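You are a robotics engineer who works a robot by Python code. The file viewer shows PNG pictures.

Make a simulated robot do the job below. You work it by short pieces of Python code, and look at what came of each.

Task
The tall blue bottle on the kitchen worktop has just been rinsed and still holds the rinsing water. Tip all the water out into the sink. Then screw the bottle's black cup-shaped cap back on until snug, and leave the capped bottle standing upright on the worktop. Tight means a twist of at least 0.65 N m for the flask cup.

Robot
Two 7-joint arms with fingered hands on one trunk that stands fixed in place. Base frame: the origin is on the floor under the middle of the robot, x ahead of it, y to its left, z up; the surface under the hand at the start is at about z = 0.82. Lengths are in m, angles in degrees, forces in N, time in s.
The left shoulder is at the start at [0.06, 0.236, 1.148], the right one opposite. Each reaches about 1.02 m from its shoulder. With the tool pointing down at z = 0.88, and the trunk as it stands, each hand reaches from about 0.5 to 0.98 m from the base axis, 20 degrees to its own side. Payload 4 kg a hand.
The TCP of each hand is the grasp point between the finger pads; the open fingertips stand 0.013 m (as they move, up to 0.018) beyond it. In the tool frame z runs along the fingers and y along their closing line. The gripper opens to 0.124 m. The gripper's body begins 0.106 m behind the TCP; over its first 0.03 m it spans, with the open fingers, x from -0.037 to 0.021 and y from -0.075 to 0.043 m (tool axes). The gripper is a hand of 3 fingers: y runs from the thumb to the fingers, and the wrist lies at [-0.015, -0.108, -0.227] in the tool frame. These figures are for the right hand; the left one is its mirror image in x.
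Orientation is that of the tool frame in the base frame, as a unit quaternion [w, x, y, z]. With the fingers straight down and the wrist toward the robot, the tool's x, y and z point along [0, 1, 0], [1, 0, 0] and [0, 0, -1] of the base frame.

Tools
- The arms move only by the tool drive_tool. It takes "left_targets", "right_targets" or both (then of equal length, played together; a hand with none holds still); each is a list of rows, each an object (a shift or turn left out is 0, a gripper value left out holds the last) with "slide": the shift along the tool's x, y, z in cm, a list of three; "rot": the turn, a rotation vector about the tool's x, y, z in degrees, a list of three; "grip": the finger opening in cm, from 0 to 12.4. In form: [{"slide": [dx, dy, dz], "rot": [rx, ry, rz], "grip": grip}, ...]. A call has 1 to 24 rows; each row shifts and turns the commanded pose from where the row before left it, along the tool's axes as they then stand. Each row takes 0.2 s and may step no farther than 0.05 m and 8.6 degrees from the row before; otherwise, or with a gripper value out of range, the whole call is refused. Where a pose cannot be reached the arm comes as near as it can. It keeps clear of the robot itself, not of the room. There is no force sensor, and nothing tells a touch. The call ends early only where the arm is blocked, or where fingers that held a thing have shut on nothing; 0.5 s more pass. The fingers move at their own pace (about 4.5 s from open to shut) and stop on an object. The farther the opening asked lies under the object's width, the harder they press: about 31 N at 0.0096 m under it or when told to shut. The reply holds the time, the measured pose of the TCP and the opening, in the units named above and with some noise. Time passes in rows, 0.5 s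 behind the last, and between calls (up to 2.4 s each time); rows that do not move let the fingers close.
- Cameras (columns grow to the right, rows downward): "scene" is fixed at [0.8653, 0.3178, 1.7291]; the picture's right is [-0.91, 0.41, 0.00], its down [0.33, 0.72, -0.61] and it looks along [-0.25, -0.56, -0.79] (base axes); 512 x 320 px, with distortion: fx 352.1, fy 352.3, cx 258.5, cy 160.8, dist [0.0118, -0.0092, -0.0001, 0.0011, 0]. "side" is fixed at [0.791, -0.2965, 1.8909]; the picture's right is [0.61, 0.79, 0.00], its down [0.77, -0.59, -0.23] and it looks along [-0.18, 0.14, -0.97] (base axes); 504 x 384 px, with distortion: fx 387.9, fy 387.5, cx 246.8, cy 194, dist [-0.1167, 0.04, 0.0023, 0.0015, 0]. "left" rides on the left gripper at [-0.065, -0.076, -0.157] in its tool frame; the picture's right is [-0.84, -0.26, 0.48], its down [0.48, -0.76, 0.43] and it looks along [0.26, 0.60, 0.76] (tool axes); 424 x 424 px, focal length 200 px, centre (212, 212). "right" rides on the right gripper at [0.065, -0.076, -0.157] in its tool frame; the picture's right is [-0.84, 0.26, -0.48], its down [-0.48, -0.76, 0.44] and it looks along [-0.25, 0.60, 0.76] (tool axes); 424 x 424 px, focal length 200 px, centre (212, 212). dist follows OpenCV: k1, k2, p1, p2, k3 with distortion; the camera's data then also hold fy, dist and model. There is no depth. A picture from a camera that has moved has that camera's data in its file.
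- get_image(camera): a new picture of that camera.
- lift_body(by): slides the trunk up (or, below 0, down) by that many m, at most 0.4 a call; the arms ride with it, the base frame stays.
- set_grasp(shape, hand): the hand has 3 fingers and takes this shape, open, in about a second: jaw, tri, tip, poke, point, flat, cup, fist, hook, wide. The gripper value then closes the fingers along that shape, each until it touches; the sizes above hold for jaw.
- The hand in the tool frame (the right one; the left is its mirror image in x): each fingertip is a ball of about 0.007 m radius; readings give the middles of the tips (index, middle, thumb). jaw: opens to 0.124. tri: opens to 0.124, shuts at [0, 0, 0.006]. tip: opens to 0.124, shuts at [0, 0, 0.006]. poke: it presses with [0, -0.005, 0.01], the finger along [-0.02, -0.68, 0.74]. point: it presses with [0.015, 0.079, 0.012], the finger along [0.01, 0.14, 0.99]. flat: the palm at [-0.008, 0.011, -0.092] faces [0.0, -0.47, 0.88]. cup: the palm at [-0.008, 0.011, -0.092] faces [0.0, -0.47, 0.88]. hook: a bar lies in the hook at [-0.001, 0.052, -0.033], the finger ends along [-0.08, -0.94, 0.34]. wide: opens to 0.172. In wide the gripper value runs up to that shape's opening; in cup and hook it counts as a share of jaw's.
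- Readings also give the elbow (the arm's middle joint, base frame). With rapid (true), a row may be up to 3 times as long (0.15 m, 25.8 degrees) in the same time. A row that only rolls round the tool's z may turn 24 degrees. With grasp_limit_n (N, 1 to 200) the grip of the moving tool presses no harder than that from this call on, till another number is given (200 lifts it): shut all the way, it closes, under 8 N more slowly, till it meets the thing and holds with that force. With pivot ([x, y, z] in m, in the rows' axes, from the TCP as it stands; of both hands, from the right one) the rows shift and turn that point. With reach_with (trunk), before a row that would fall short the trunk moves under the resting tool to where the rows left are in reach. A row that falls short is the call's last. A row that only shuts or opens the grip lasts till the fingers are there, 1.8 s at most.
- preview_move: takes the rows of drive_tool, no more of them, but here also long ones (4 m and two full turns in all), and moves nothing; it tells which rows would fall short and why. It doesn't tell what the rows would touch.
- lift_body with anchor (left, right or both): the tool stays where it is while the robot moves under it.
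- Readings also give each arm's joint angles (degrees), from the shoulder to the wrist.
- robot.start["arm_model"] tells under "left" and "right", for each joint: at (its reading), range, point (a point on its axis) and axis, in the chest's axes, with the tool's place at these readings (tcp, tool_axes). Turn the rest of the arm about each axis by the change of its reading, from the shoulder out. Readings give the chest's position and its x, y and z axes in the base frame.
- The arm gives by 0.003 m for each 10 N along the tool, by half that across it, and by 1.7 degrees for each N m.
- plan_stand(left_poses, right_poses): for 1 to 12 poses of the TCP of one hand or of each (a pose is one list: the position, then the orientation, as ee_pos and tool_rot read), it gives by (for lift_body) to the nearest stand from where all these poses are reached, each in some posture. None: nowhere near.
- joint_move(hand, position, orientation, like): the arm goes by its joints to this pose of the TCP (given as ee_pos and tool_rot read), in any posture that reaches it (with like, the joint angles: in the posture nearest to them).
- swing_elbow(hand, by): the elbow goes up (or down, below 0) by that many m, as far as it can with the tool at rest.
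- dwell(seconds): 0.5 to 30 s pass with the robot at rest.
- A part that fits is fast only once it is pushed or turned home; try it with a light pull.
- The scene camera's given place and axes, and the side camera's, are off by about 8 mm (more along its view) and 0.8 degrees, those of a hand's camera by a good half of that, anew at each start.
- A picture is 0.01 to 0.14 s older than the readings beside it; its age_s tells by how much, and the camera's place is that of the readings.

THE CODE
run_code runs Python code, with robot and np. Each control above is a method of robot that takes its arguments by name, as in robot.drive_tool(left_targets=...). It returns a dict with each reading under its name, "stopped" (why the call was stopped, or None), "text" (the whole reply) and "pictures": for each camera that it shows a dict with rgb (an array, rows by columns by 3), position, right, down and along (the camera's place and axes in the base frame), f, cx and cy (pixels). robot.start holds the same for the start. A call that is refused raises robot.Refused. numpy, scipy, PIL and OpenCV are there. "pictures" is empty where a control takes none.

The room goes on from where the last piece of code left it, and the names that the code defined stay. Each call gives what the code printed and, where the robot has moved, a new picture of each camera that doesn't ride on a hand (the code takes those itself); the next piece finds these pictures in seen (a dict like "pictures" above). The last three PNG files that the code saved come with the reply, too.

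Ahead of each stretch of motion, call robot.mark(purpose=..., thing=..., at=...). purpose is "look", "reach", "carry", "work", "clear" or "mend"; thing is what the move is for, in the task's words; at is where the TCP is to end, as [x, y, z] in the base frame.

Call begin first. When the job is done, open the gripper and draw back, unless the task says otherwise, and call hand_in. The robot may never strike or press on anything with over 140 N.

Request:
begin()

```text
The code runs in /workdir/runs/start0.
time: 0.0
left_ee_pos: [0.624, 0.0593, 1.2739]
left_tool_rot: [0.0, 0.707, 0.707, -0.001]
left_opening: 0.1235
left_shape: jaw
left_fingertips: [[-0.0081, 0.0692, 0.0049], [0.0094, 0.0692, 0.0049], [-0.0006, -0.0692, 0.0025]]
left_joint angles: [-34.6, 18.8, -4.7, 90.7, -41.2, 52.0, 44.4]
left_elbow: [0.1994, 0.2732, 1.5193]
right_ee_pos: [0.5458, -0.3966, 1.2076]
right_tool_rot: [-0.001, 0.707, 0.707, -0.001]
right_opening: 0.1235
right_shape: jaw
right_fingertips: [[0.0084, 0.0692, 0.0044], [-0.0085, 0.0687, 0.0052], [-0.0002, -0.0693, 0.0018]]
right_joint angles: [5.5, -3.5, -4.3, 110.2, -17.7, 34.1, -5.5]
right_elbow: [0.0748, -0.3766, 1.5197]
trunk travel left (down, up): [-0.511, 0.079]
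chest position: [0.0017, -0.0011, 1.1475]
chest axes: [[1.0, 0.0, -0.0015], [0.0, 1.0, 0.0006], [0.0015, -0.0006, 1.0]]
at 0 s; pictures: scene, side
```

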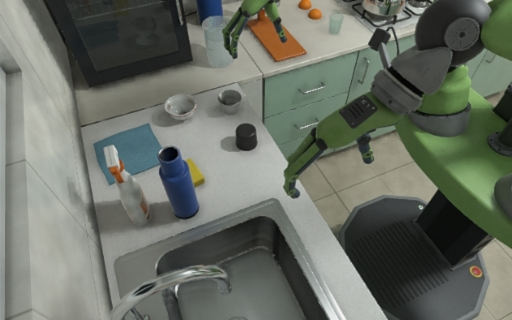

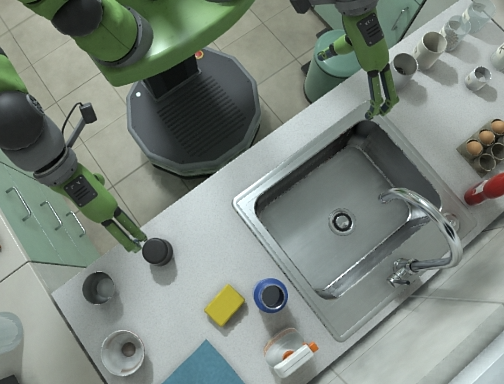

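```python
from PIL import Image
import cv2
s=robot.start
print(s.keys())
for k,v in s['pictures'].items():
    print(k,{a:(b if a!='rgb' else b.shape) for a,b in v.items()})
print(s['arm_model'])
def save(p,name,sc=3,box=None):
    im=Image.fromarray(p['rgb'] if isinstance(p,dict) else p)
    if box: im=im.crop(box)
    im=im.resize((int(im.width*sc),int(im.height*sc)),Image.BICUBIC); im.save(name)
save(s['pictures']['scene'],'scene.png');save(s['pictures']['side'],'side.png')
```

```text
dict_keys(['stopped', 'text', 'time', 'left_ee_pos', 'left_tool_rot', 'left_opening', 'left_shape', 'left_fingertips', 'left_joint angles', 'left_elbow', 'right_ee_pos', 'right_tool_rot', 'right_opening', 'right_shape', 'right_fingertips', 'right_joint angles', 'right_elbow', 'trunk travel left (down, up)', 'chest position', 'chest axes', 'pictures', 'arm_model'])
scene {'position': array([0.8653, 0.3178, 1.7291]), 'right': array([-0.9106,  0.4132,  0.    ]), 'down': array([ 0.3259,  0.7182, -0.6148]), 'along': array([-0.2541, -0.5599, -0.7887]), 'f': 352.1, 'cx': 258.5, 'cy': 160.8, 'fy': 352.3, 'dist': array([ 0.0118, -0.0092, -0.0001,  0.0011,  0.    ]), 'model': 'radial', 'age_s': 0.025, 'rgb': (320, 512, 3)}
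right {'position': array([ 0.4681, -0.3325,  1.3638]), 'right': array([ 0.2562, -0.838 ,  0.4819]), 'down': array([-0.7603, -0.4825, -0.4348]), 'along': array([ 0.597 , -0.255 , -0.7607]), 'f': 200.4, 'cx': 212.0, 'cy': 212.0, 'age_s': 0.022, 'rgb': (424, 424, 3)}
left {'position': array([ 0.547 , -0.0053,  1.4314]), 'right': array([-0.2577, -0.8365, -0.4836]), 'down': array([-0.7599,  0.4846, -0.4331]), 'along': array([ 0.5967,  0.256 , -0.7606]), 'f': 200.4, 'cx': 212.0, 'cy': 212.0, 'age_s': 0.027, 'rgb': (424, 424, 3)}
side {'position': array([ 0.791 , -0.2965,  1.8909]), 'right': array([0.6075, 0.7944, 0.    ]), 'down': array([ 0.7738, -0.5917, -0.2262]), 'along': array([-0.1797,  0.1374, -0.9741]), 'f': 387.9, 'cx': 246.8, 'cy': 194.0, 'fy': 387.5, 'dist': array([-0.1167,  0.04  ,  0.0023,  0.0015,  0.    ]), 'model': 'radial', 'age_s': 0.039, 'rgb': (384, 504, 3)}
{'left': {'at': [-34.56, 18.81, -4.67, 90.7, -41.23, 51.98, 44.45], 'range': [[-129.0, 129.0], [-84.0, 118.0], [-147.0, 147.0], [2.0, 147.0], [-164.0, 164.0], [-115.0, 115.0], [-172.0, 172.0]], 'point': [[0.0586, 0.1772, -0.1614], [0.0583, 0.2363, 0.0002], [0.0898, 0.2546, 0.1138], [0.1957, 0.2757, 0.3733], [0.3039, 0.2159, 0.3926], [0.511, 0.0765, 0.3544], [0.5533, 0.0765, 0.2986]], 'axis': [[-0.0014, 0.3435, 0.9392], [0.5677, 0.7734, -0.2821], [-0.2642, -0.1534, -0.9522], [0.5023, 0.8209, -0.2716], [-0.8201, 0.5518, 0.1514], [0.5585, 0.7141, 0.4221], [-0.6034, 0.0005, 0.7974]], 'slides': [False, False, False, False, False, False, False], 'tcp': [0.6191, 0.0613, 0.1279], 'tool_axes': [[0.0001, 1.0, -0.0006], [1.0, -0.0001, 0.002], [0.002, -0.0006, -1.0]]}, 'right': {'at': [5.47, -3.54, -4.34, 110.21, -17.73, 34.09, -5.48], 'range': [[-129.0, 129.0], [-84.0, 118.0], [-147.0, 147.0], [2.0, 147.0], [-164.0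, 164.0], [-115.0, 115.0], [-172.0, 172.0]], 'point': [[0.0586, -0.1759, -0.1612], [0.0583, -0.2349, 0.0005], [0.0508, -0.2749, 0.1126], [0.0719, -0.3756, 0.3742], [0.1952, -0.3968, 0.3704], [0.4338, -0.4104, 0.2886], [0.4761, -0.4105, 0.2328]], 'axis': [[0.0014, 0.3423, -0.9396], [0.0949, 0.9353, 0.3409], [-0.0629, -0.3361, 0.9397], [0.1698, 0.9243, 0.3419], [0.9447, -0.0538, -0.3237], [0.0762, 0.9955, 0.057], [0.6034, -0.0006, -0.7974]], 'slides': [False, False, False, False, False, False, False], 'tcp': [0.5419, -0.3955, 0.0621], 'tool_axes': [[0.0, 1.0, -0.0007], [1.0, 0.0, 0.002], [0.002, -0.0007, -1.0]]}}
at 0 s; pictures: scene.png, side.png
```

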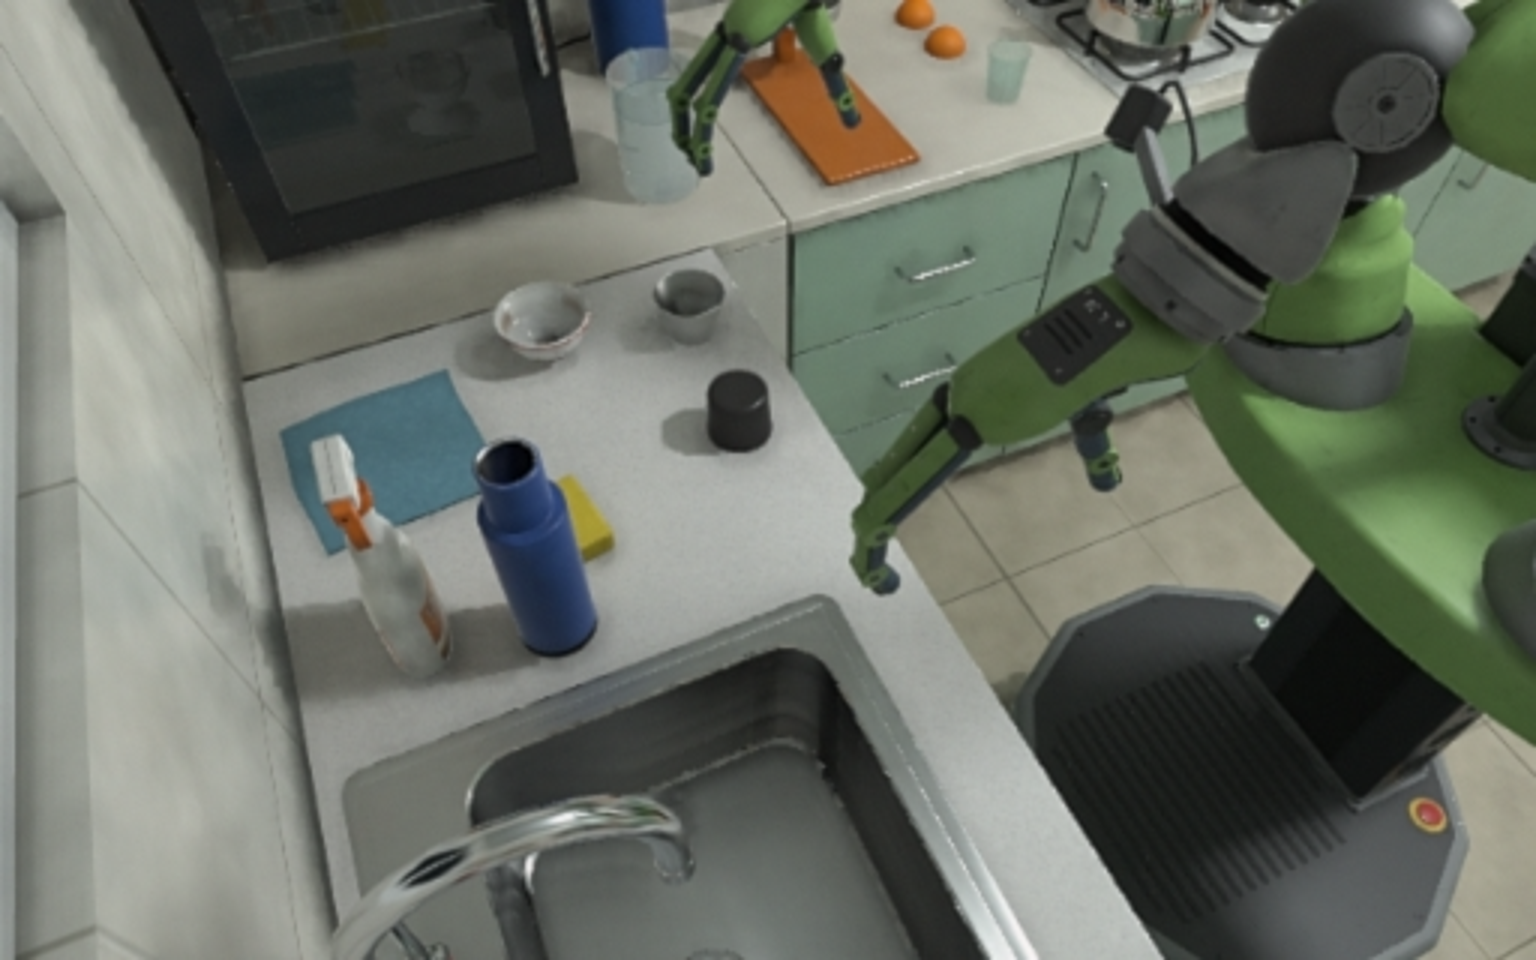

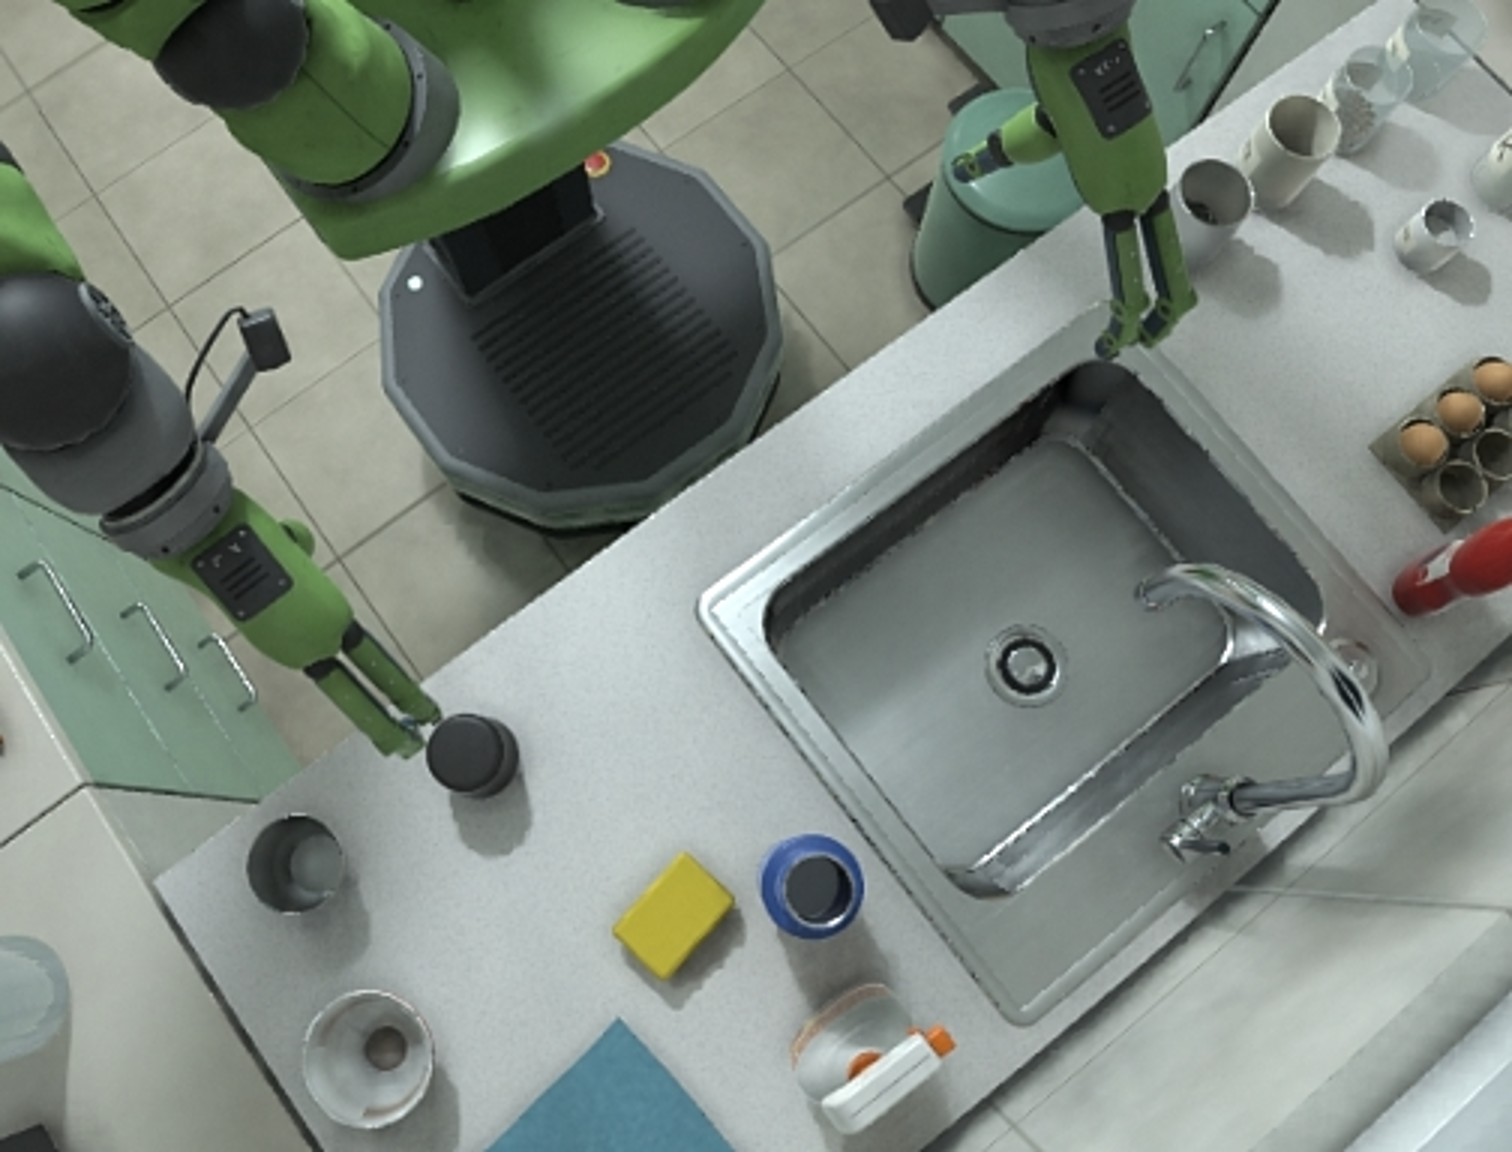

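```python
save(s['pictures']['left'],'left.png',2.5);save(s['pictures']['right'],'right.png',2.5)
P0=s['pictures']
print([m for m in dir(robot) if not m.startswith('_')])
```

```text
['Refused', 'start']
at 0 s; pictures: left.png, right.png
```

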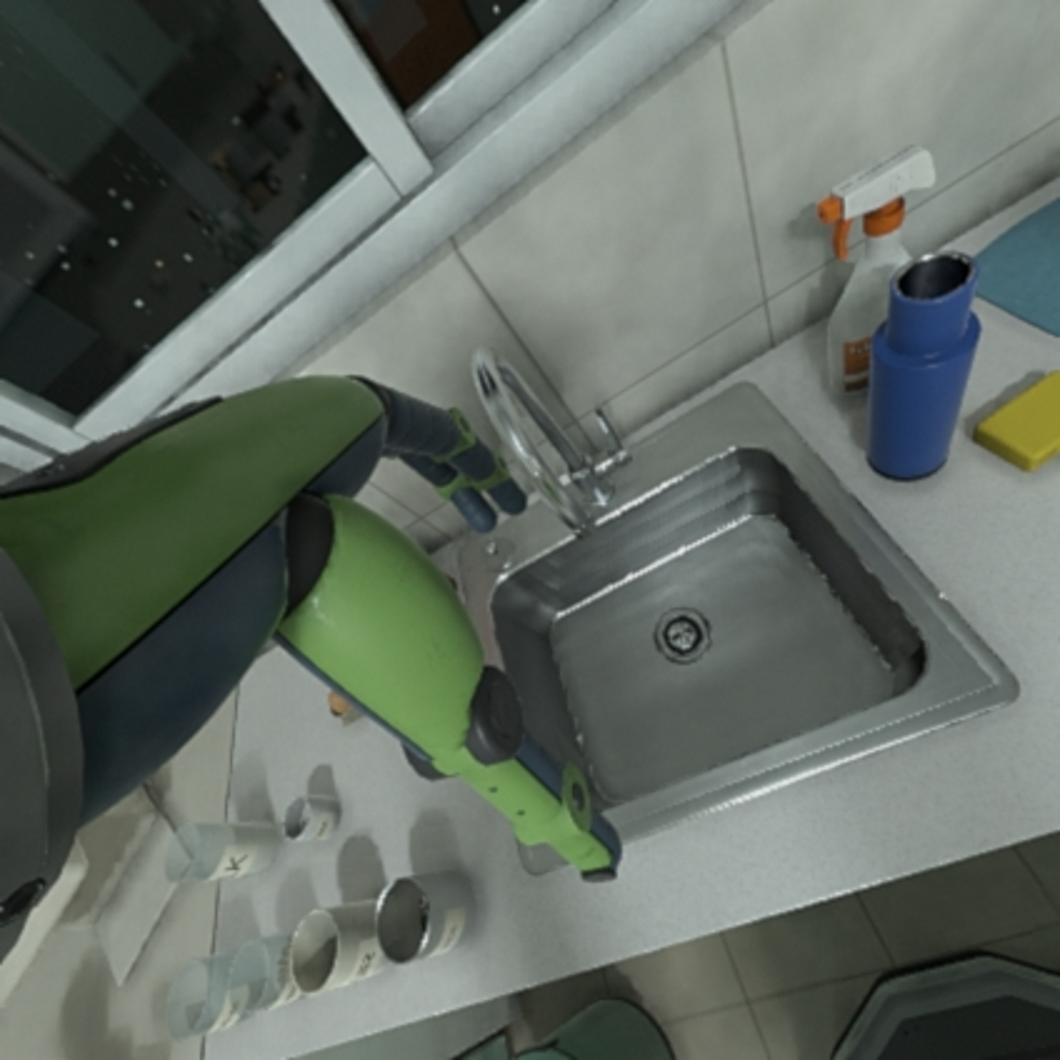

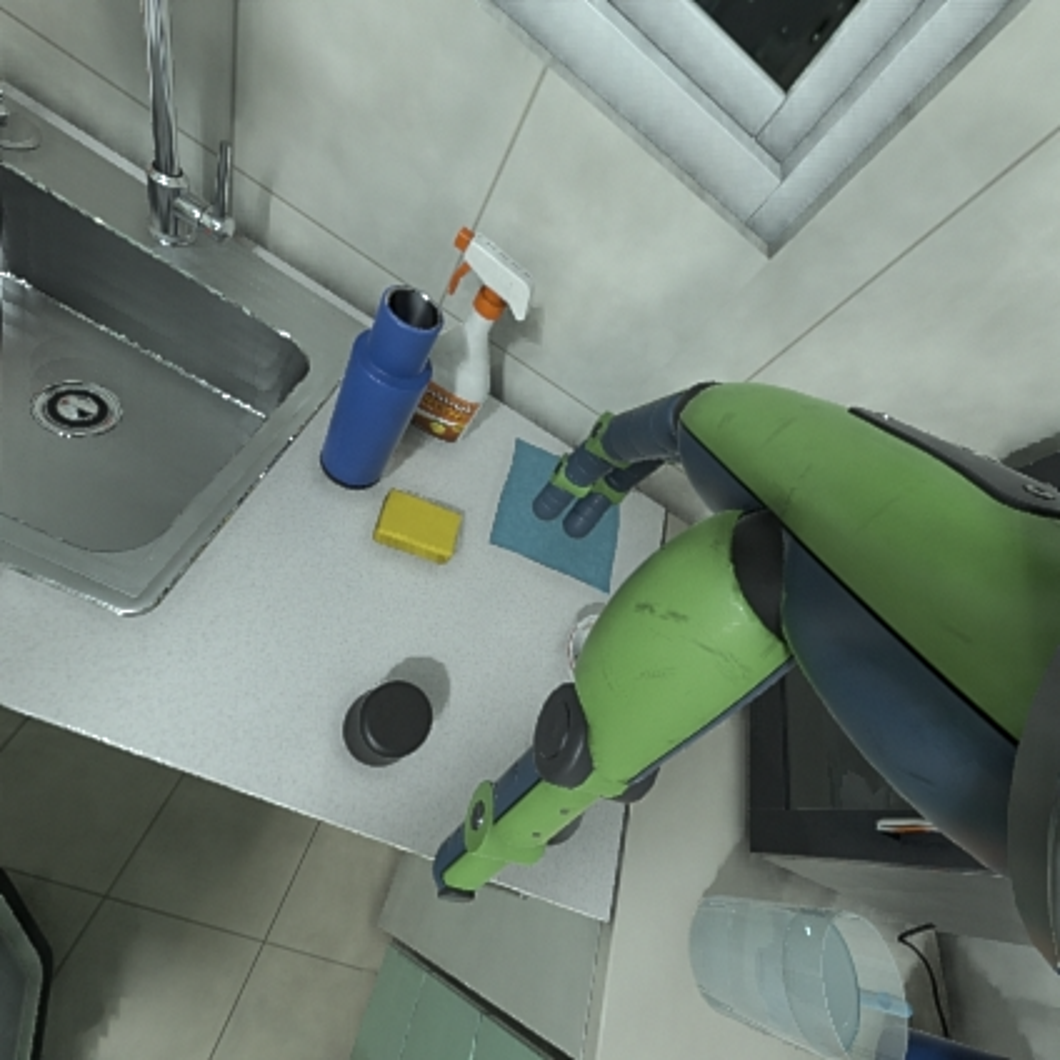

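```python
from scipy.spatial.transform import Rotation as Rot
from scipy.optimize import least_squares
def KD(p):
    K=np.array([[p['f'],0,p['cx']],[0,p.get('fy',p['f']),p['cy']],[0,0,1.]])
    D=np.array(p.get('dist',np.zeros(5)),float)
    return K,D
def CR(p): return np.array([p['right'],p['down'],p['along']],float)
def ray(p,uv):
    K,D=KD(p)
    n=cv2.undistortPoints(np.array([[uv]],float),K,D)[0,0]
    d=CR(p).T@np.array([n[0],n[1],1.]); return np.array(p['position'],float),d/np.linalg.norm(d)
def proj(p,X):
    K,D=KD(p); X=np.atleast_2d(X).astype(float)
    c=(X-np.array(p['position']))@CR(p).T
    uv,_=cv2.projectPoints(c,np.zeros(3),np.zeros(3),K,D); return uv[:,0]
def onz(p,uv,z):
    o,d=ray(p,uv); return o+d*(z-o[2])/d[2]
def tri(obs):
    A=np.zeros((3,3));b=np.zeros(3)
    for p,uv in obs:
        o,d=ray(p,uv);M=np.eye(3)-np.outer(d,d);A+=M;b+=M@o
    X=np.linalg.solve(A,b)
    return X,[np.round(proj(p,X)[0]-uv,1) for p,uv in obs]
np.set_printoptions(precision=4,suppress=True,linewidth=160)
sc={'scene':3,'side':3,'left':2.5,'right':2.5}
pts={'mouth':dict(scene=(508,461),side=(817,890),left=(936,276),right=(414,308)),
'captop':dict(scene=(738,391),side=(464,753),right=(396,718)),
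'drain':dict(side=(1027,665),left=(682,635),right=(76,408)),
'sponge1':dict(side=(686,852),right=(374,535),left=(1031,458),scene=(613,535)),
'clothcorner':dict(side=(619,1017),right=(490,543)),
'cloth2':dict(scene=(446,370),right=(609,592)),
'cloth3':dict(scene=(329,555),right=(517,438)),
'corner':dict(scene=(713,248),side=(155,881),right=(609,921)),
'nozzle':dict(scene=(345,512),side=(940,1042),left=(828,209),right=(464,239)),
'spout':dict(scene=(678,872),side=(1146,597),left=(585,528)),
}
for k,v in pts.items():
    print(k,*tri([(P0[c],np.array(uv)/sc[c]) for c,uv in v.items()]))
save(P0['scene'],'a.png',8,(130,110,280,230));save(P0['right'],'b.png',6,(110,80,230,320));save(P0['left'],'c.png',7,(310,50,424,200))
```

```text
mouth [ 0.8441 -0.2661  1.0684] [array([-2.4, -1.2]), array([ 1.8, -1.5]), array([2. , 0.5]), array([-0.7,  0.9])]
captop [ 0.5772 -0.4338  0.8673] [array([-2. , -0.7]), array([ 1.8, -1.3]), array([-0.5,  2.6])]
drain [0.8256 0.0721 0.6531] [array([ 1.2, -0.3]), array([ 1., -0.]), array([-0. ,  0.1])]
sponge1 [ 0.764  -0.3314  0.8345] [array([ 1.6, -0.6]), array([ 0. , -0.4]), array([2.2, 3. ]), array([-2.4, -1.2])]
clothcorner [ 0.8413 -0.4685  0.8205] [array([ 0.5, -0.3]), array([0.4, 0.2])]
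cloth2 [ 0.8622 -0.6543  0.8194] [array([-1.4, -1.6]), array([-1.9,  0.5])]
cloth3 [ 1.0369 -0.4417  0.8169] [array([-1.6, -1.4]), array([-1.5,  0.5])]
corner [ 0.4843 -0.7498  0.8006] [array([-2.4, -0.9]), array([ 1.5, -1. ]), array([-1.2,  3.3])]
nozzle [ 0.9729 -0.263   1.0744] [array([-2.7, -1. ]), array([ 1.6, -1.7]), array([2.2, 0.3]), array([-0.8,  0.4])]
spout [0.8331 0.0774 1.014 ] [array([-2.4, -1.9]), array([ 2.4, -0.8]), array([1.2, 2.2])]
at 0 s; pictures: a.png, b.png, c.png
```

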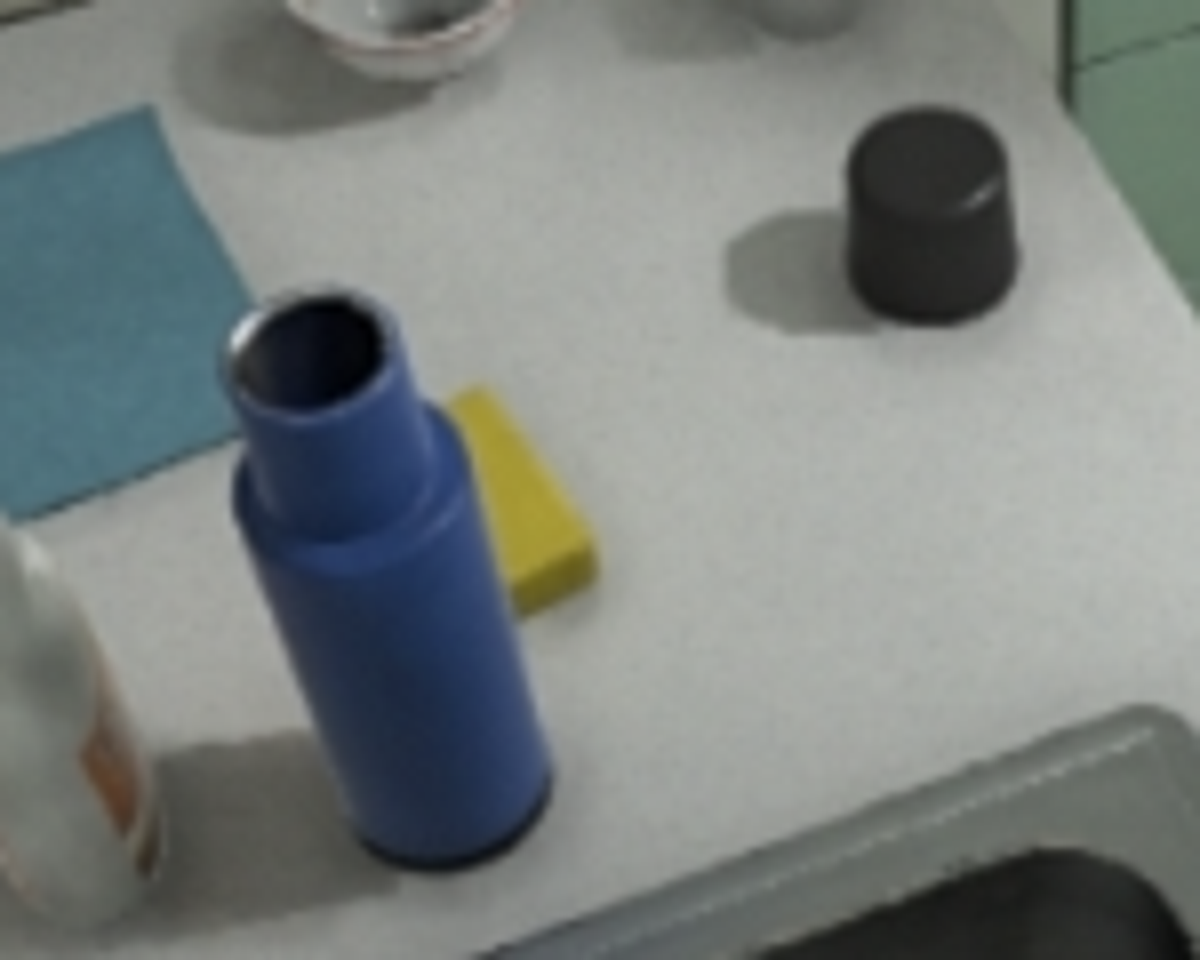

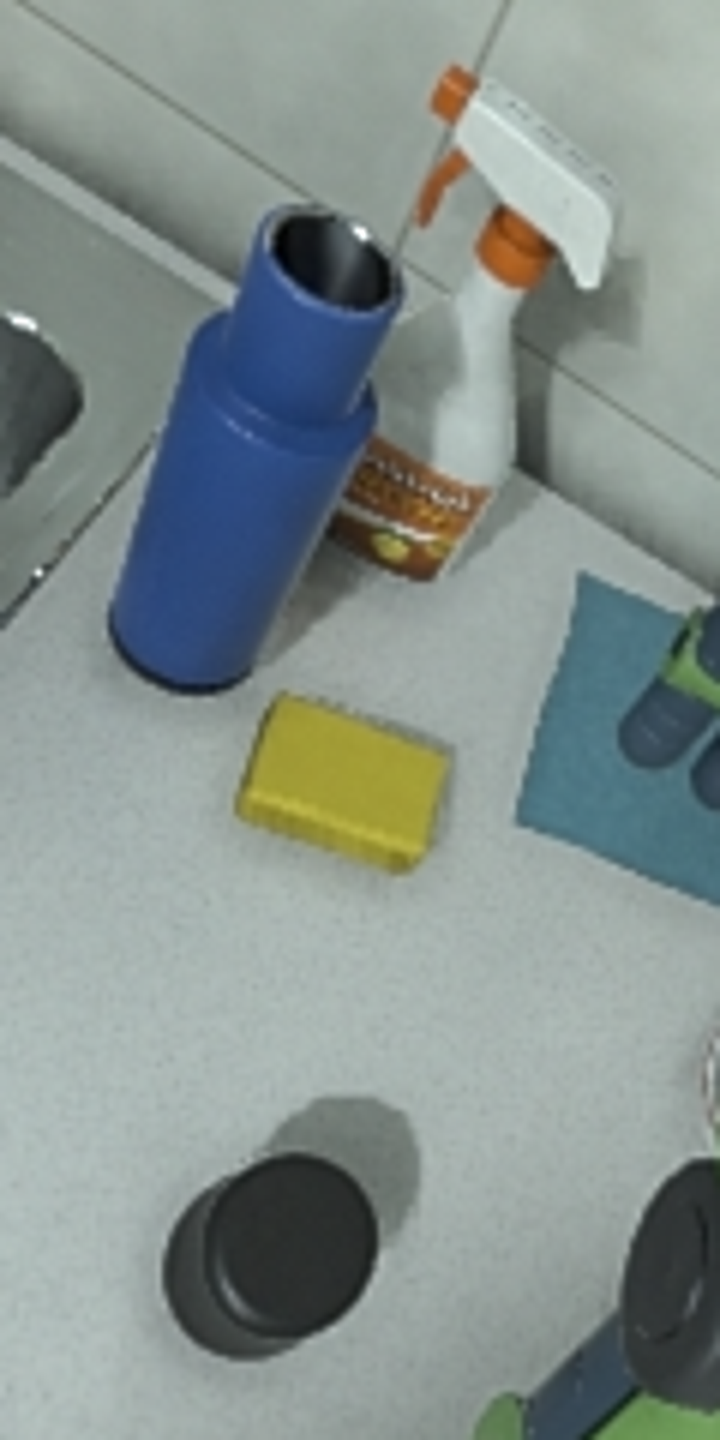

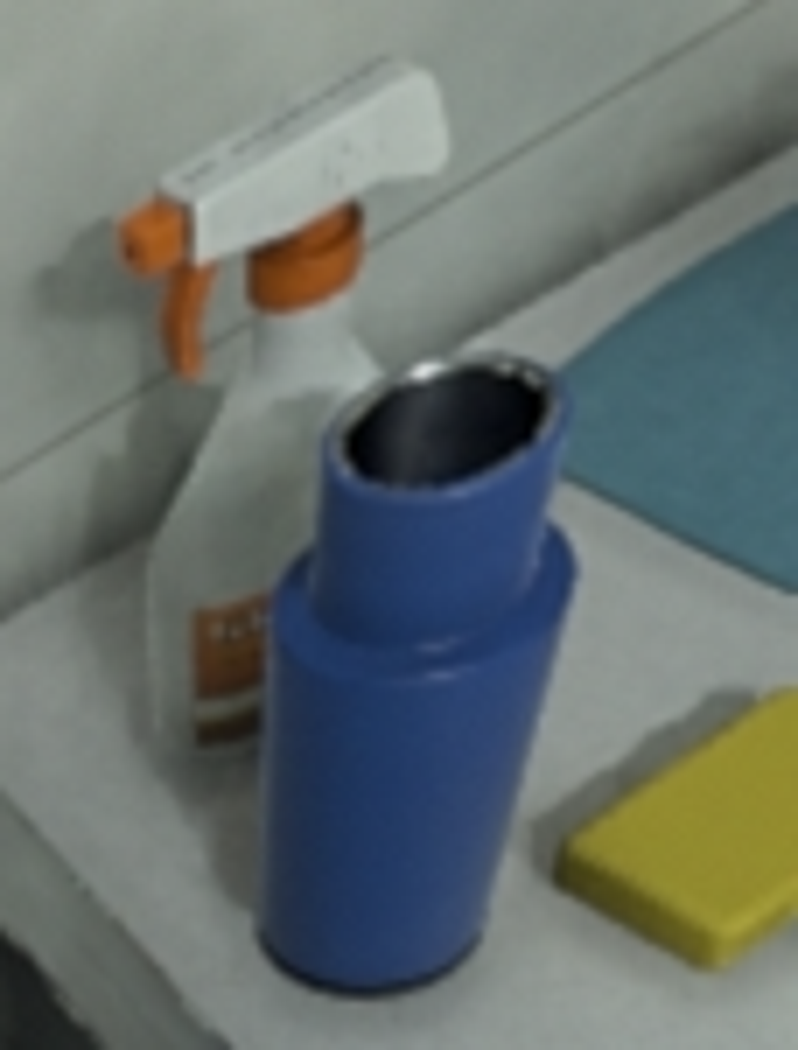

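```python
def grab(cam,n=4):
    ps=[]
    for i in range(n):
        r=robot.get_image(camera=cam); ps.append(r['pictures'][cam])
    p=dict(ps[-1]); p['rgb']=np.clip(np.mean([q['rgb'].astype(float) for q in ps],0)+.5,0,255).astype(np.uint8)
    for k in('position','right','down','along'): p[k]=np.mean([q[k] for q in ps],0)
    return p
r=robot.get_image(camera='side'); print(r.keys(), r['text'])
A0={c:grab(c,5) for c in ['scene','side','left','right']}
def grid(p,name,box,sc=8,step=10,marks=None,gamma=1):
    rgb=p['rgb']
    if gamma!=1: rgb=(255*(rgb/255.)**gamma).astype(np.uint8)
    im=np.array(Image.fromarray(rgb).crop(box).resize(((box[2]-box[0])*sc,(box[3]-box[1])*sc),Image.BICUBIC)).copy()
    if step:
      for x in range((box[0]//step+1)*step,box[2],step):
        X=int((x-box[0]+.5)*sc); cv2.line(im,(X,0),(X,8),(255,255,0),1); cv2.putText(im,str(x),(X-12,20),0,.4,(255,255,0),1)
      for y in range((box[1]//step+1)*step,box[3],step):
        Y=int((y-box[1]+.5)*sc); cv2.line(im,(0,Y),(8,Y),(255,255,0),1); cv2.putText(im,str(y),(10,Y+4),0,.4,(255,255,0),1)
    if marks is not None:
        for m,col in marks:
            for u,v in m:
                if abs(u)<3000 and abs(v)<3000: cv2.circle(im,(int((u-box[0]+.5)*sc),int((v-box[1]+.5)*sc)),1,col,-1)
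    if name: Image.fromarray(im).save(name)
    return im
grid(A0['side'],'a.png',(40,200,330,384),5)
```

```text
dict_keys(['stopped', 'text', 'taken', 'pictures']) taken
at 0 s; pictures: a.png
```

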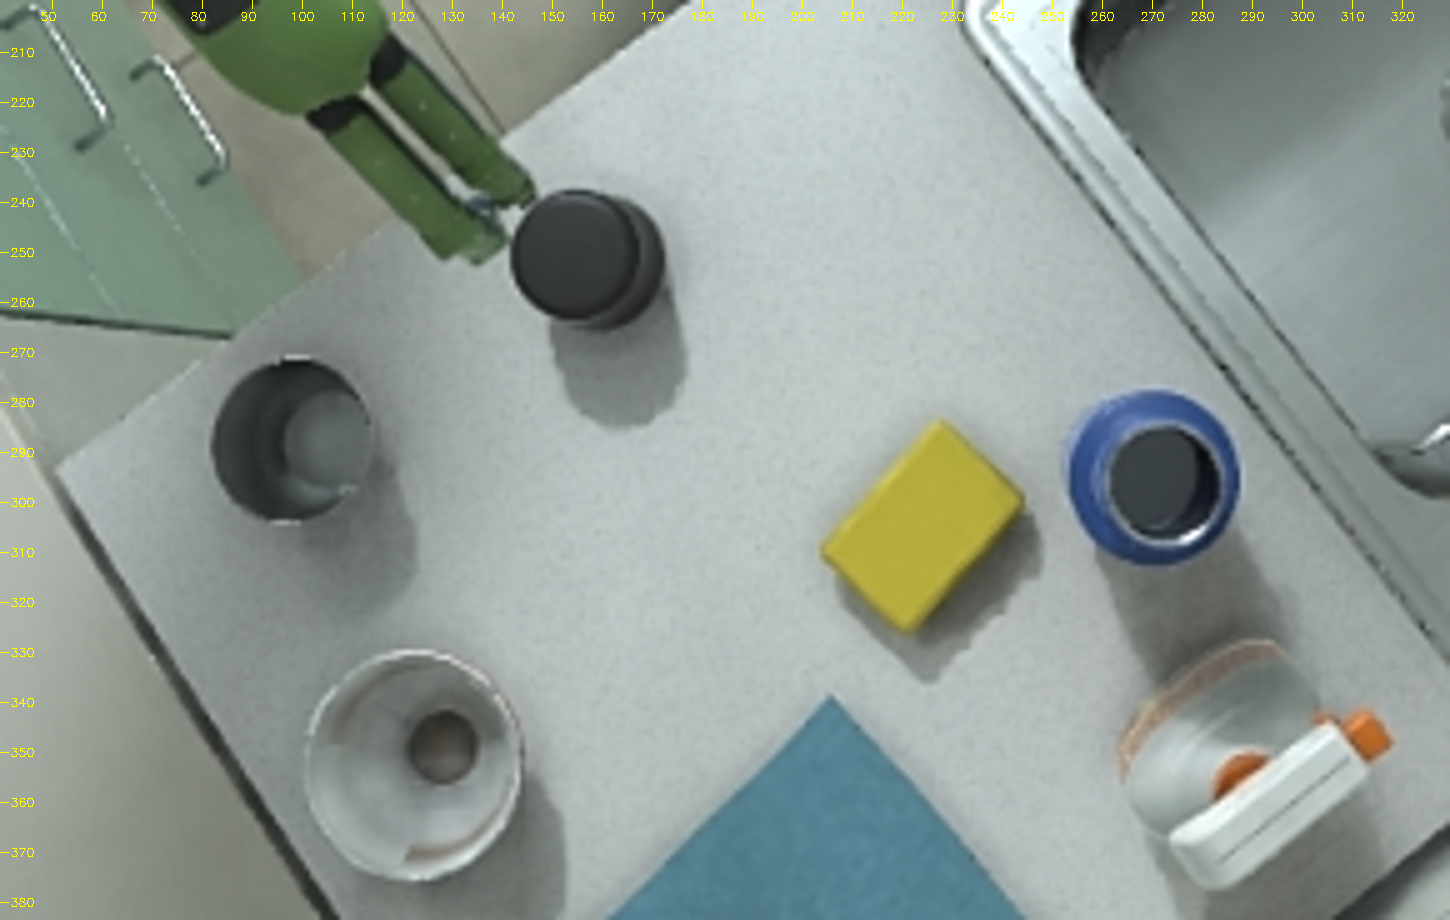

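```python
from scipy import ndimage as ndi
def q2R(q): return Rot.from_quat([q[1],q[2],q[3],q[0]]).as_matrix()
def R2q(R):
    q=Rot.from_matrix(R).as_quat(); return [float(q[3]),float(q[0]),float(q[1]),float(q[2])]
def circ(c,r,z,R=np.eye(3),n=72):
    t=np.linspace(0,2*np.pi,n,endpoint=False)
    return np.array(c)+np.c_[r*np.cos(t),r*np.sin(t),np.full(n,z)]@R.T
def tips(st,h): return np.array(st[h+'_ee_pos'])+np.array(st[h+'_fingertips'])@q2R(st[h+'_tool_rot']).T
def ball(p,X,r=0.007):
    d=X-p['position'];d/=np.linalg.norm(d);a=np.cross(d,[0.1,0.2,1]);a/=np.linalg.norm(a);b=np.cross(d,a)
    return proj(p,circ(X,r,0,np.array([a,b,d]).T,24))
ims=[]
for c,box in [('left',(160,150,260,370)),('right',(164,150,264,370))]:
    ims.append(grid(A0[c],None,box,6,marks=[(ball(A0[c],X)-.5,(255,0,0)) for X in tips(s,c)],gamma=.7))
Image.fromarray(np.hstack(ims)).save('a.png')
grid(A0['scene'],'b.png',(210,0,400,210),6,marks=[(ball(A0['scene'],X)-.5,(255,0,0)) for h in('left','right') for X in tips(s,h)],gamma=.8)
grid(A0['side'],'c.png',(80,30,410,260),4,marks=[(ball(A0['side'],X)-.5,(255,0,0)) for h in('left','right') for X in tips(s,h)],gamma=.8)
```

```text
at 0 s; pictures: a.png, b.png, c.png
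```

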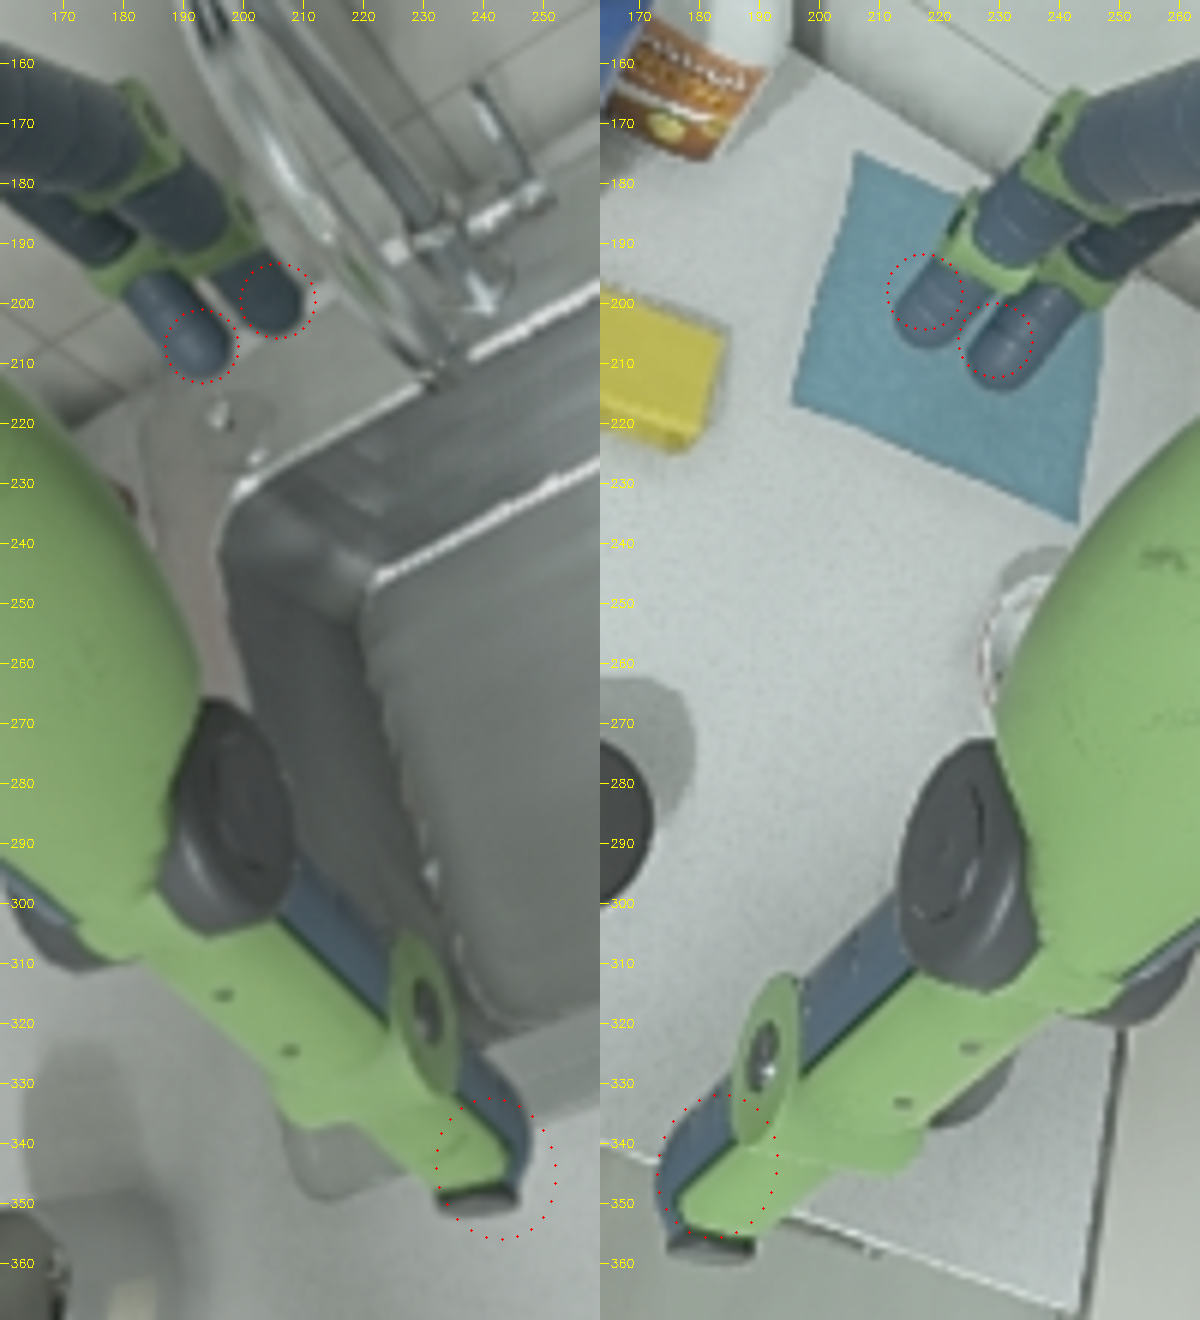

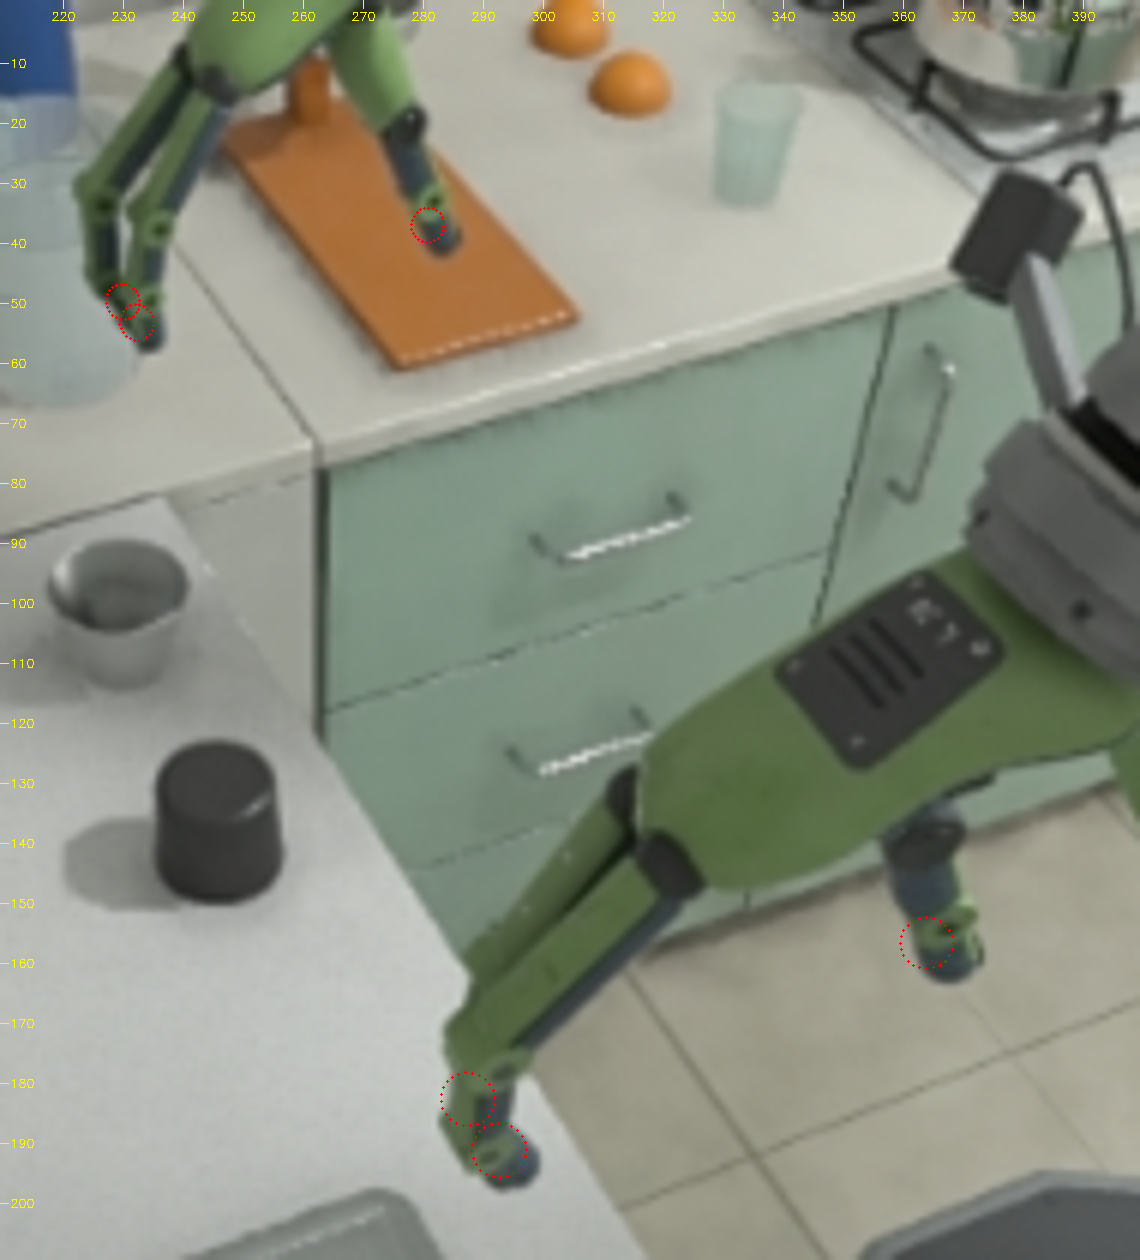

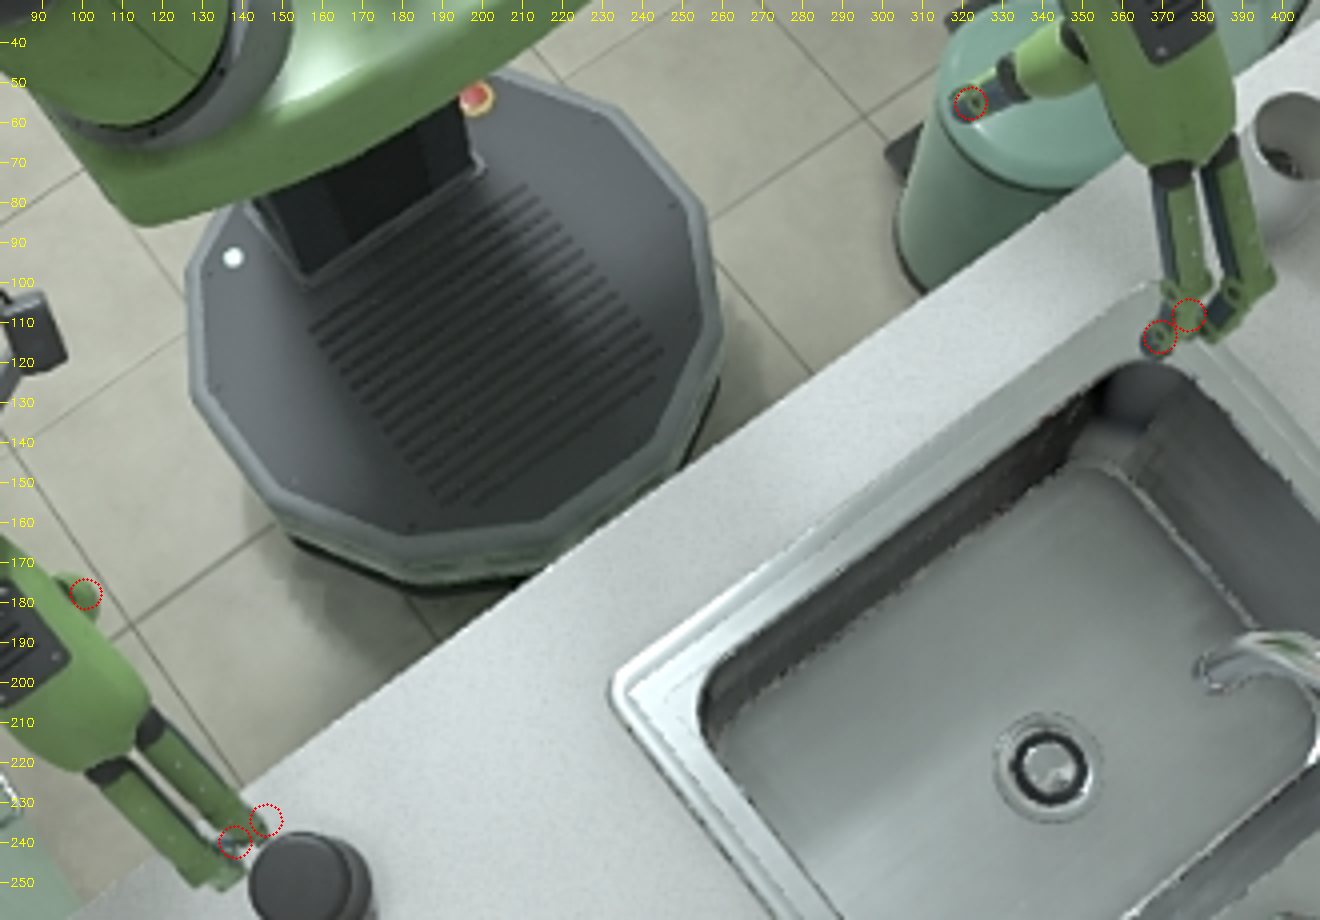

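```python
def corr(p,d):
    # d: 3 shift (cam axes), 3 rotvec (cam axes)
    q=dict(p);R=CR(p);U,_,V=np.linalg.svd(R);R=U@V
    q['position']=np.array(p['position'])+R.T@d[:3]
    R2=Rot.from_rotvec(d[3:]).as_matrix()@R
    q['right'],q['down'],q['along']=R2;return q
def sd_hull(uv,pts):
    h=cv2.convexHull(uv.astype(np.float32),returnPoints=False)[:,0];H=uv[h]
    e=np.roll(H,-1,0)-H;n=np.c_[e[:,1],-e[:,0]];n/=np.linalg.norm(n,axis=1)[:,None]+1e-12
    if ((H-H.mean(0))*n).sum()<0:n=-n
    return ((pts[:,None]-H[None])*n[None]).sum(2).max(1)
def contour(p,box,fun,thr,seed,up=6):
    a=p['rgb'][box[1]:box[3],box[0]:box[2]].astype(np.float32)
    a=cv2.resize(a,None,fx=up,fy=up,interpolation=cv2.INTER_CUBIC)
    m=ndi.binary_fill_holes(fun(a)>thr);l,n=ndi.label(m)
    m=l==l[int((seed[1]-box[1])*up),int((seed[0]-box[0])*up)]
    c=max(cv2.findContours(m.astype(np.uint8),cv2.RETR_EXTERNAL,cv2.CHAIN_APPROX_NONE)[0],key=len)[:,0].astype(float)
    cs=ndi.gaussian_filter1d(c,up,axis=0,mode='wrap');t=np.roll(cs,-1,0)-np.roll(cs,1,0);n=np.c_[t[:,1],-t[:,0]];n/=np.linalg.norm(n,axis=1)[:,None]
    cs=cs[::up];n=n[::up];ss=np.arange(-1.5*up,1.5*up+1)
    P=cs[:,None]+n[:,None]*ss[None,:,None]
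    prof=np.stack([ndi.map_coordinates(a[...,k],[P[...,1],P[...,0]],order=1,mode='nearest') for k in range(3)],-1)
    g=np.linalg.norm(ndi.gaussian_filter1d(prof,2,axis=1,order=1,mode='nearest'),axis=2)
    k=g.argmax(1);out=cs+n*ss[k][:,None]
    return (out+.5)/up+np.array(box[:2])
blue=lambda a:(a[...,2]-a[...,1])/(a.sum(2)+40)
dark=lambda a:-a.mean(2)
CB={'scene':contour(A0['scene'],(150,140,210,225),blue,.07,(180,185)),
'side':contour(A0['side'],(245,270,295,320),blue,.07,(256,295)),
'left':contour(A0['left'],(335,90,400,200),blue,.08,(365,160)),
'right':contour(A0['right'],(120,105,185,200),blue,.07,(150,165))}
CC={'scene':contour(A0['scene'],(230,118,260,155),dark,-100,(246,135)),
'side':contour(A0['side'],(140,236,178,270),dark,-100,(155,251)),
'right':contour(A0['right'],(130,265,180,312),dark,-100,(156,288))}
# drop the far rim of the mouth (steel)
CB['scene']=CB['scene'][CB['scene'][:,1]>160];CB['left']=CB['left'][CB['left'][:,1]>123];CB['right']=CB['right'][CB['right'][:,1]>135]
def sd_b(p,b,pts,c=None,R=np.eye(3)):
    x,y,z0,rb,hs,rn,ht=b
    if c is None:c=[x,y,z0]
    d1=sd_hull(proj(p,np.r_[circ(c,rb-.002,0,R),circ(c,rb,0.004,R),circ(c,rb,hs,R)]),pts)
    d2=sd_hull(proj(p,np.r_[circ(c,rn,hs,R),circ(c,rn,ht,R)]),pts)
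    return np.minimum(d1,d2)
def sd_c(p,k,pts,c=None,R=np.eye(3)):
    x,y,z0,r0,r1,h=k
    if c is None:c=[x,y,z0]
    return sd_hull(proj(p,np.r_[circ(c,r0,0,R),circ(c,r1,h-.002,R),circ(c,r1-.002,h,R)]),pts)
cams=['scene','side','left','right']
pts2={k:{c:np.array(uv)/sc[c] for c,uv in v.items()} for k,v in pts.items() if k not in('spout','sponge1')}
pts2['estop']=dict(scene=np.array([1428,815])/3,side=np.array([597,162])/3)
pts2['led']=dict(scene=np.array([1262,622])/3,side=np.array([415,283])/3)
tipobs=[('left',tips(s,'left')[0],(205.3,200.2)),('left',tips(s,'left')[1],(192.8,207.5)),
('right',tips(s,'right')[0],(219.2,201.8)),('right',tips(s,'right')[1],(231,209)),
('scene',tips(s,'right')[0],(234.6,55.7)),('scene',tips(s,'right')[2],(283.5,39.5)),('scene',tips(s,'left')[1],(295.5,193.7)),('scene',tips(s,'left')[2],(368,159.5)),
('side',tips(s,'left')[0],(368.8,116)),('side',tips(s,'left')[2],(321,57))]
def res(v):
    C={c:corr(A0[c],v[6*i:6*i+6]) for i,c in enumerate(cams)}
    b=v[24:31];k=np.r_[v[31:33],b[2],v[33:36]];o=[]
    for i,c in enumerate(cams):
        f=1 if i<2 else .55
        o+=list(v[6*i:6*i+3]/(np.array([.005,.005,.008])*f))+list(v[6*i+3:6*i+6]/(np.radians(.5)*f))
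    for c in CB:o+=list(sd_b(C[c],b,CB[c])/.8)
    for c in CC:o+=list(sd_c(C[c],k,CC[c])/.8)
    for n,ob in pts2.items():
        X,_=tri([(C[c],uv) for c,uv in ob.items()])
        if n=='mouth':X=np.array([b[0],b[1],b[2]+b[6]])
        if n.startswith('cloth'):o.append((X[2]-b[2]-.002)/.002)
        for c,uv in ob.items():o+=list((proj(C[c],X)[0]-uv)/.5)
    for c,X,uv in tipobs:o+=list((proj(C[c],X)[0]-uv)/.7)
    o.append((b[2]-.82)/.005)
    return np.array(o)
v0=np.r_[np.zeros(24),.844,-.266,.82,.038,.2,.027,.25,.577,-.434,.038,.034,.06]
sol=least_squares(res,v0,loss='soft_l1',x_scale=.005,diff_step=None,max_nfev=40);v=sol.x
print(v[:24].reshape(4,6)*[1000,1000,1000,57.3,57.3,57.3]);print(v[24:31],v[31:],sol.cost,len(sol.fun))
print(np.sqrt(np.diag(np.linalg.inv(sol.jac.T@sol.jac)))[24:])
DC={c:v[6*i:6*i+6] for i,c in enumerate(cams)};C0={c:corr(A0[c],DC[c]) for c in cams}
B=v[24:31];K=np.r_[v[31:33],B[2],v[33:36]]
def bpts(b,c=None,R=np.eye(3)):
    if c is None:c=b[:3]
    return np.r_[circ(c,b[3],0,R),circ(c,b[3],b[4],R),circ(c,b[5],b[4],R),circ(c,b[5],b[6],R)]
def cpts(k,c=None,R=np.eye(3)):
    if c is None:c=k[:3]
    return np.r_[circ(c,k[3],0,R),circ(c,k[4],k[5],R)]
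for c,box,n,z in [('scene',(140,110,280,230),'a.png',8),('right',(110,100,230,320),'b.png',6),('left',(320,80,424,200),'c.png',8)]:
    grid(A0[c],n,box,z,marks=[(proj(C0[c],np.r_[bpts(B),cpts(K)])-.5,(255,0,0)),(CB[c]-.5,(0,255,0))],gamma=.7)
```

```text
[[-0.0379  0.5209  0.4254 -0.3882  0.322   0.028 ]
 [ 9.6407  1.5485 14.4453 -0.1815  0.3076 -0.0612]
 [ 2.071   0.237  -5.313   0.0484  0.2167 -0.232 ]
 [-1.2849 -4.6875 -3.1969  0.4506  0.0416  0.0953]]
[ 0.8431 -0.2639  0.8164  0.0364  0.1943  0.0265  0.2563] [ 0.5796 -0.4302  0.0381  0.0338  0.0632] 332.5776917971428 935
[0.0013 0.0011 0.0028 0.0002 0.0015 0.0005 0.0017 0.0014 0.0013 0.0004 0.0005 0.0015]
at 0 s; pictures: a.png, b.png, c.png
```

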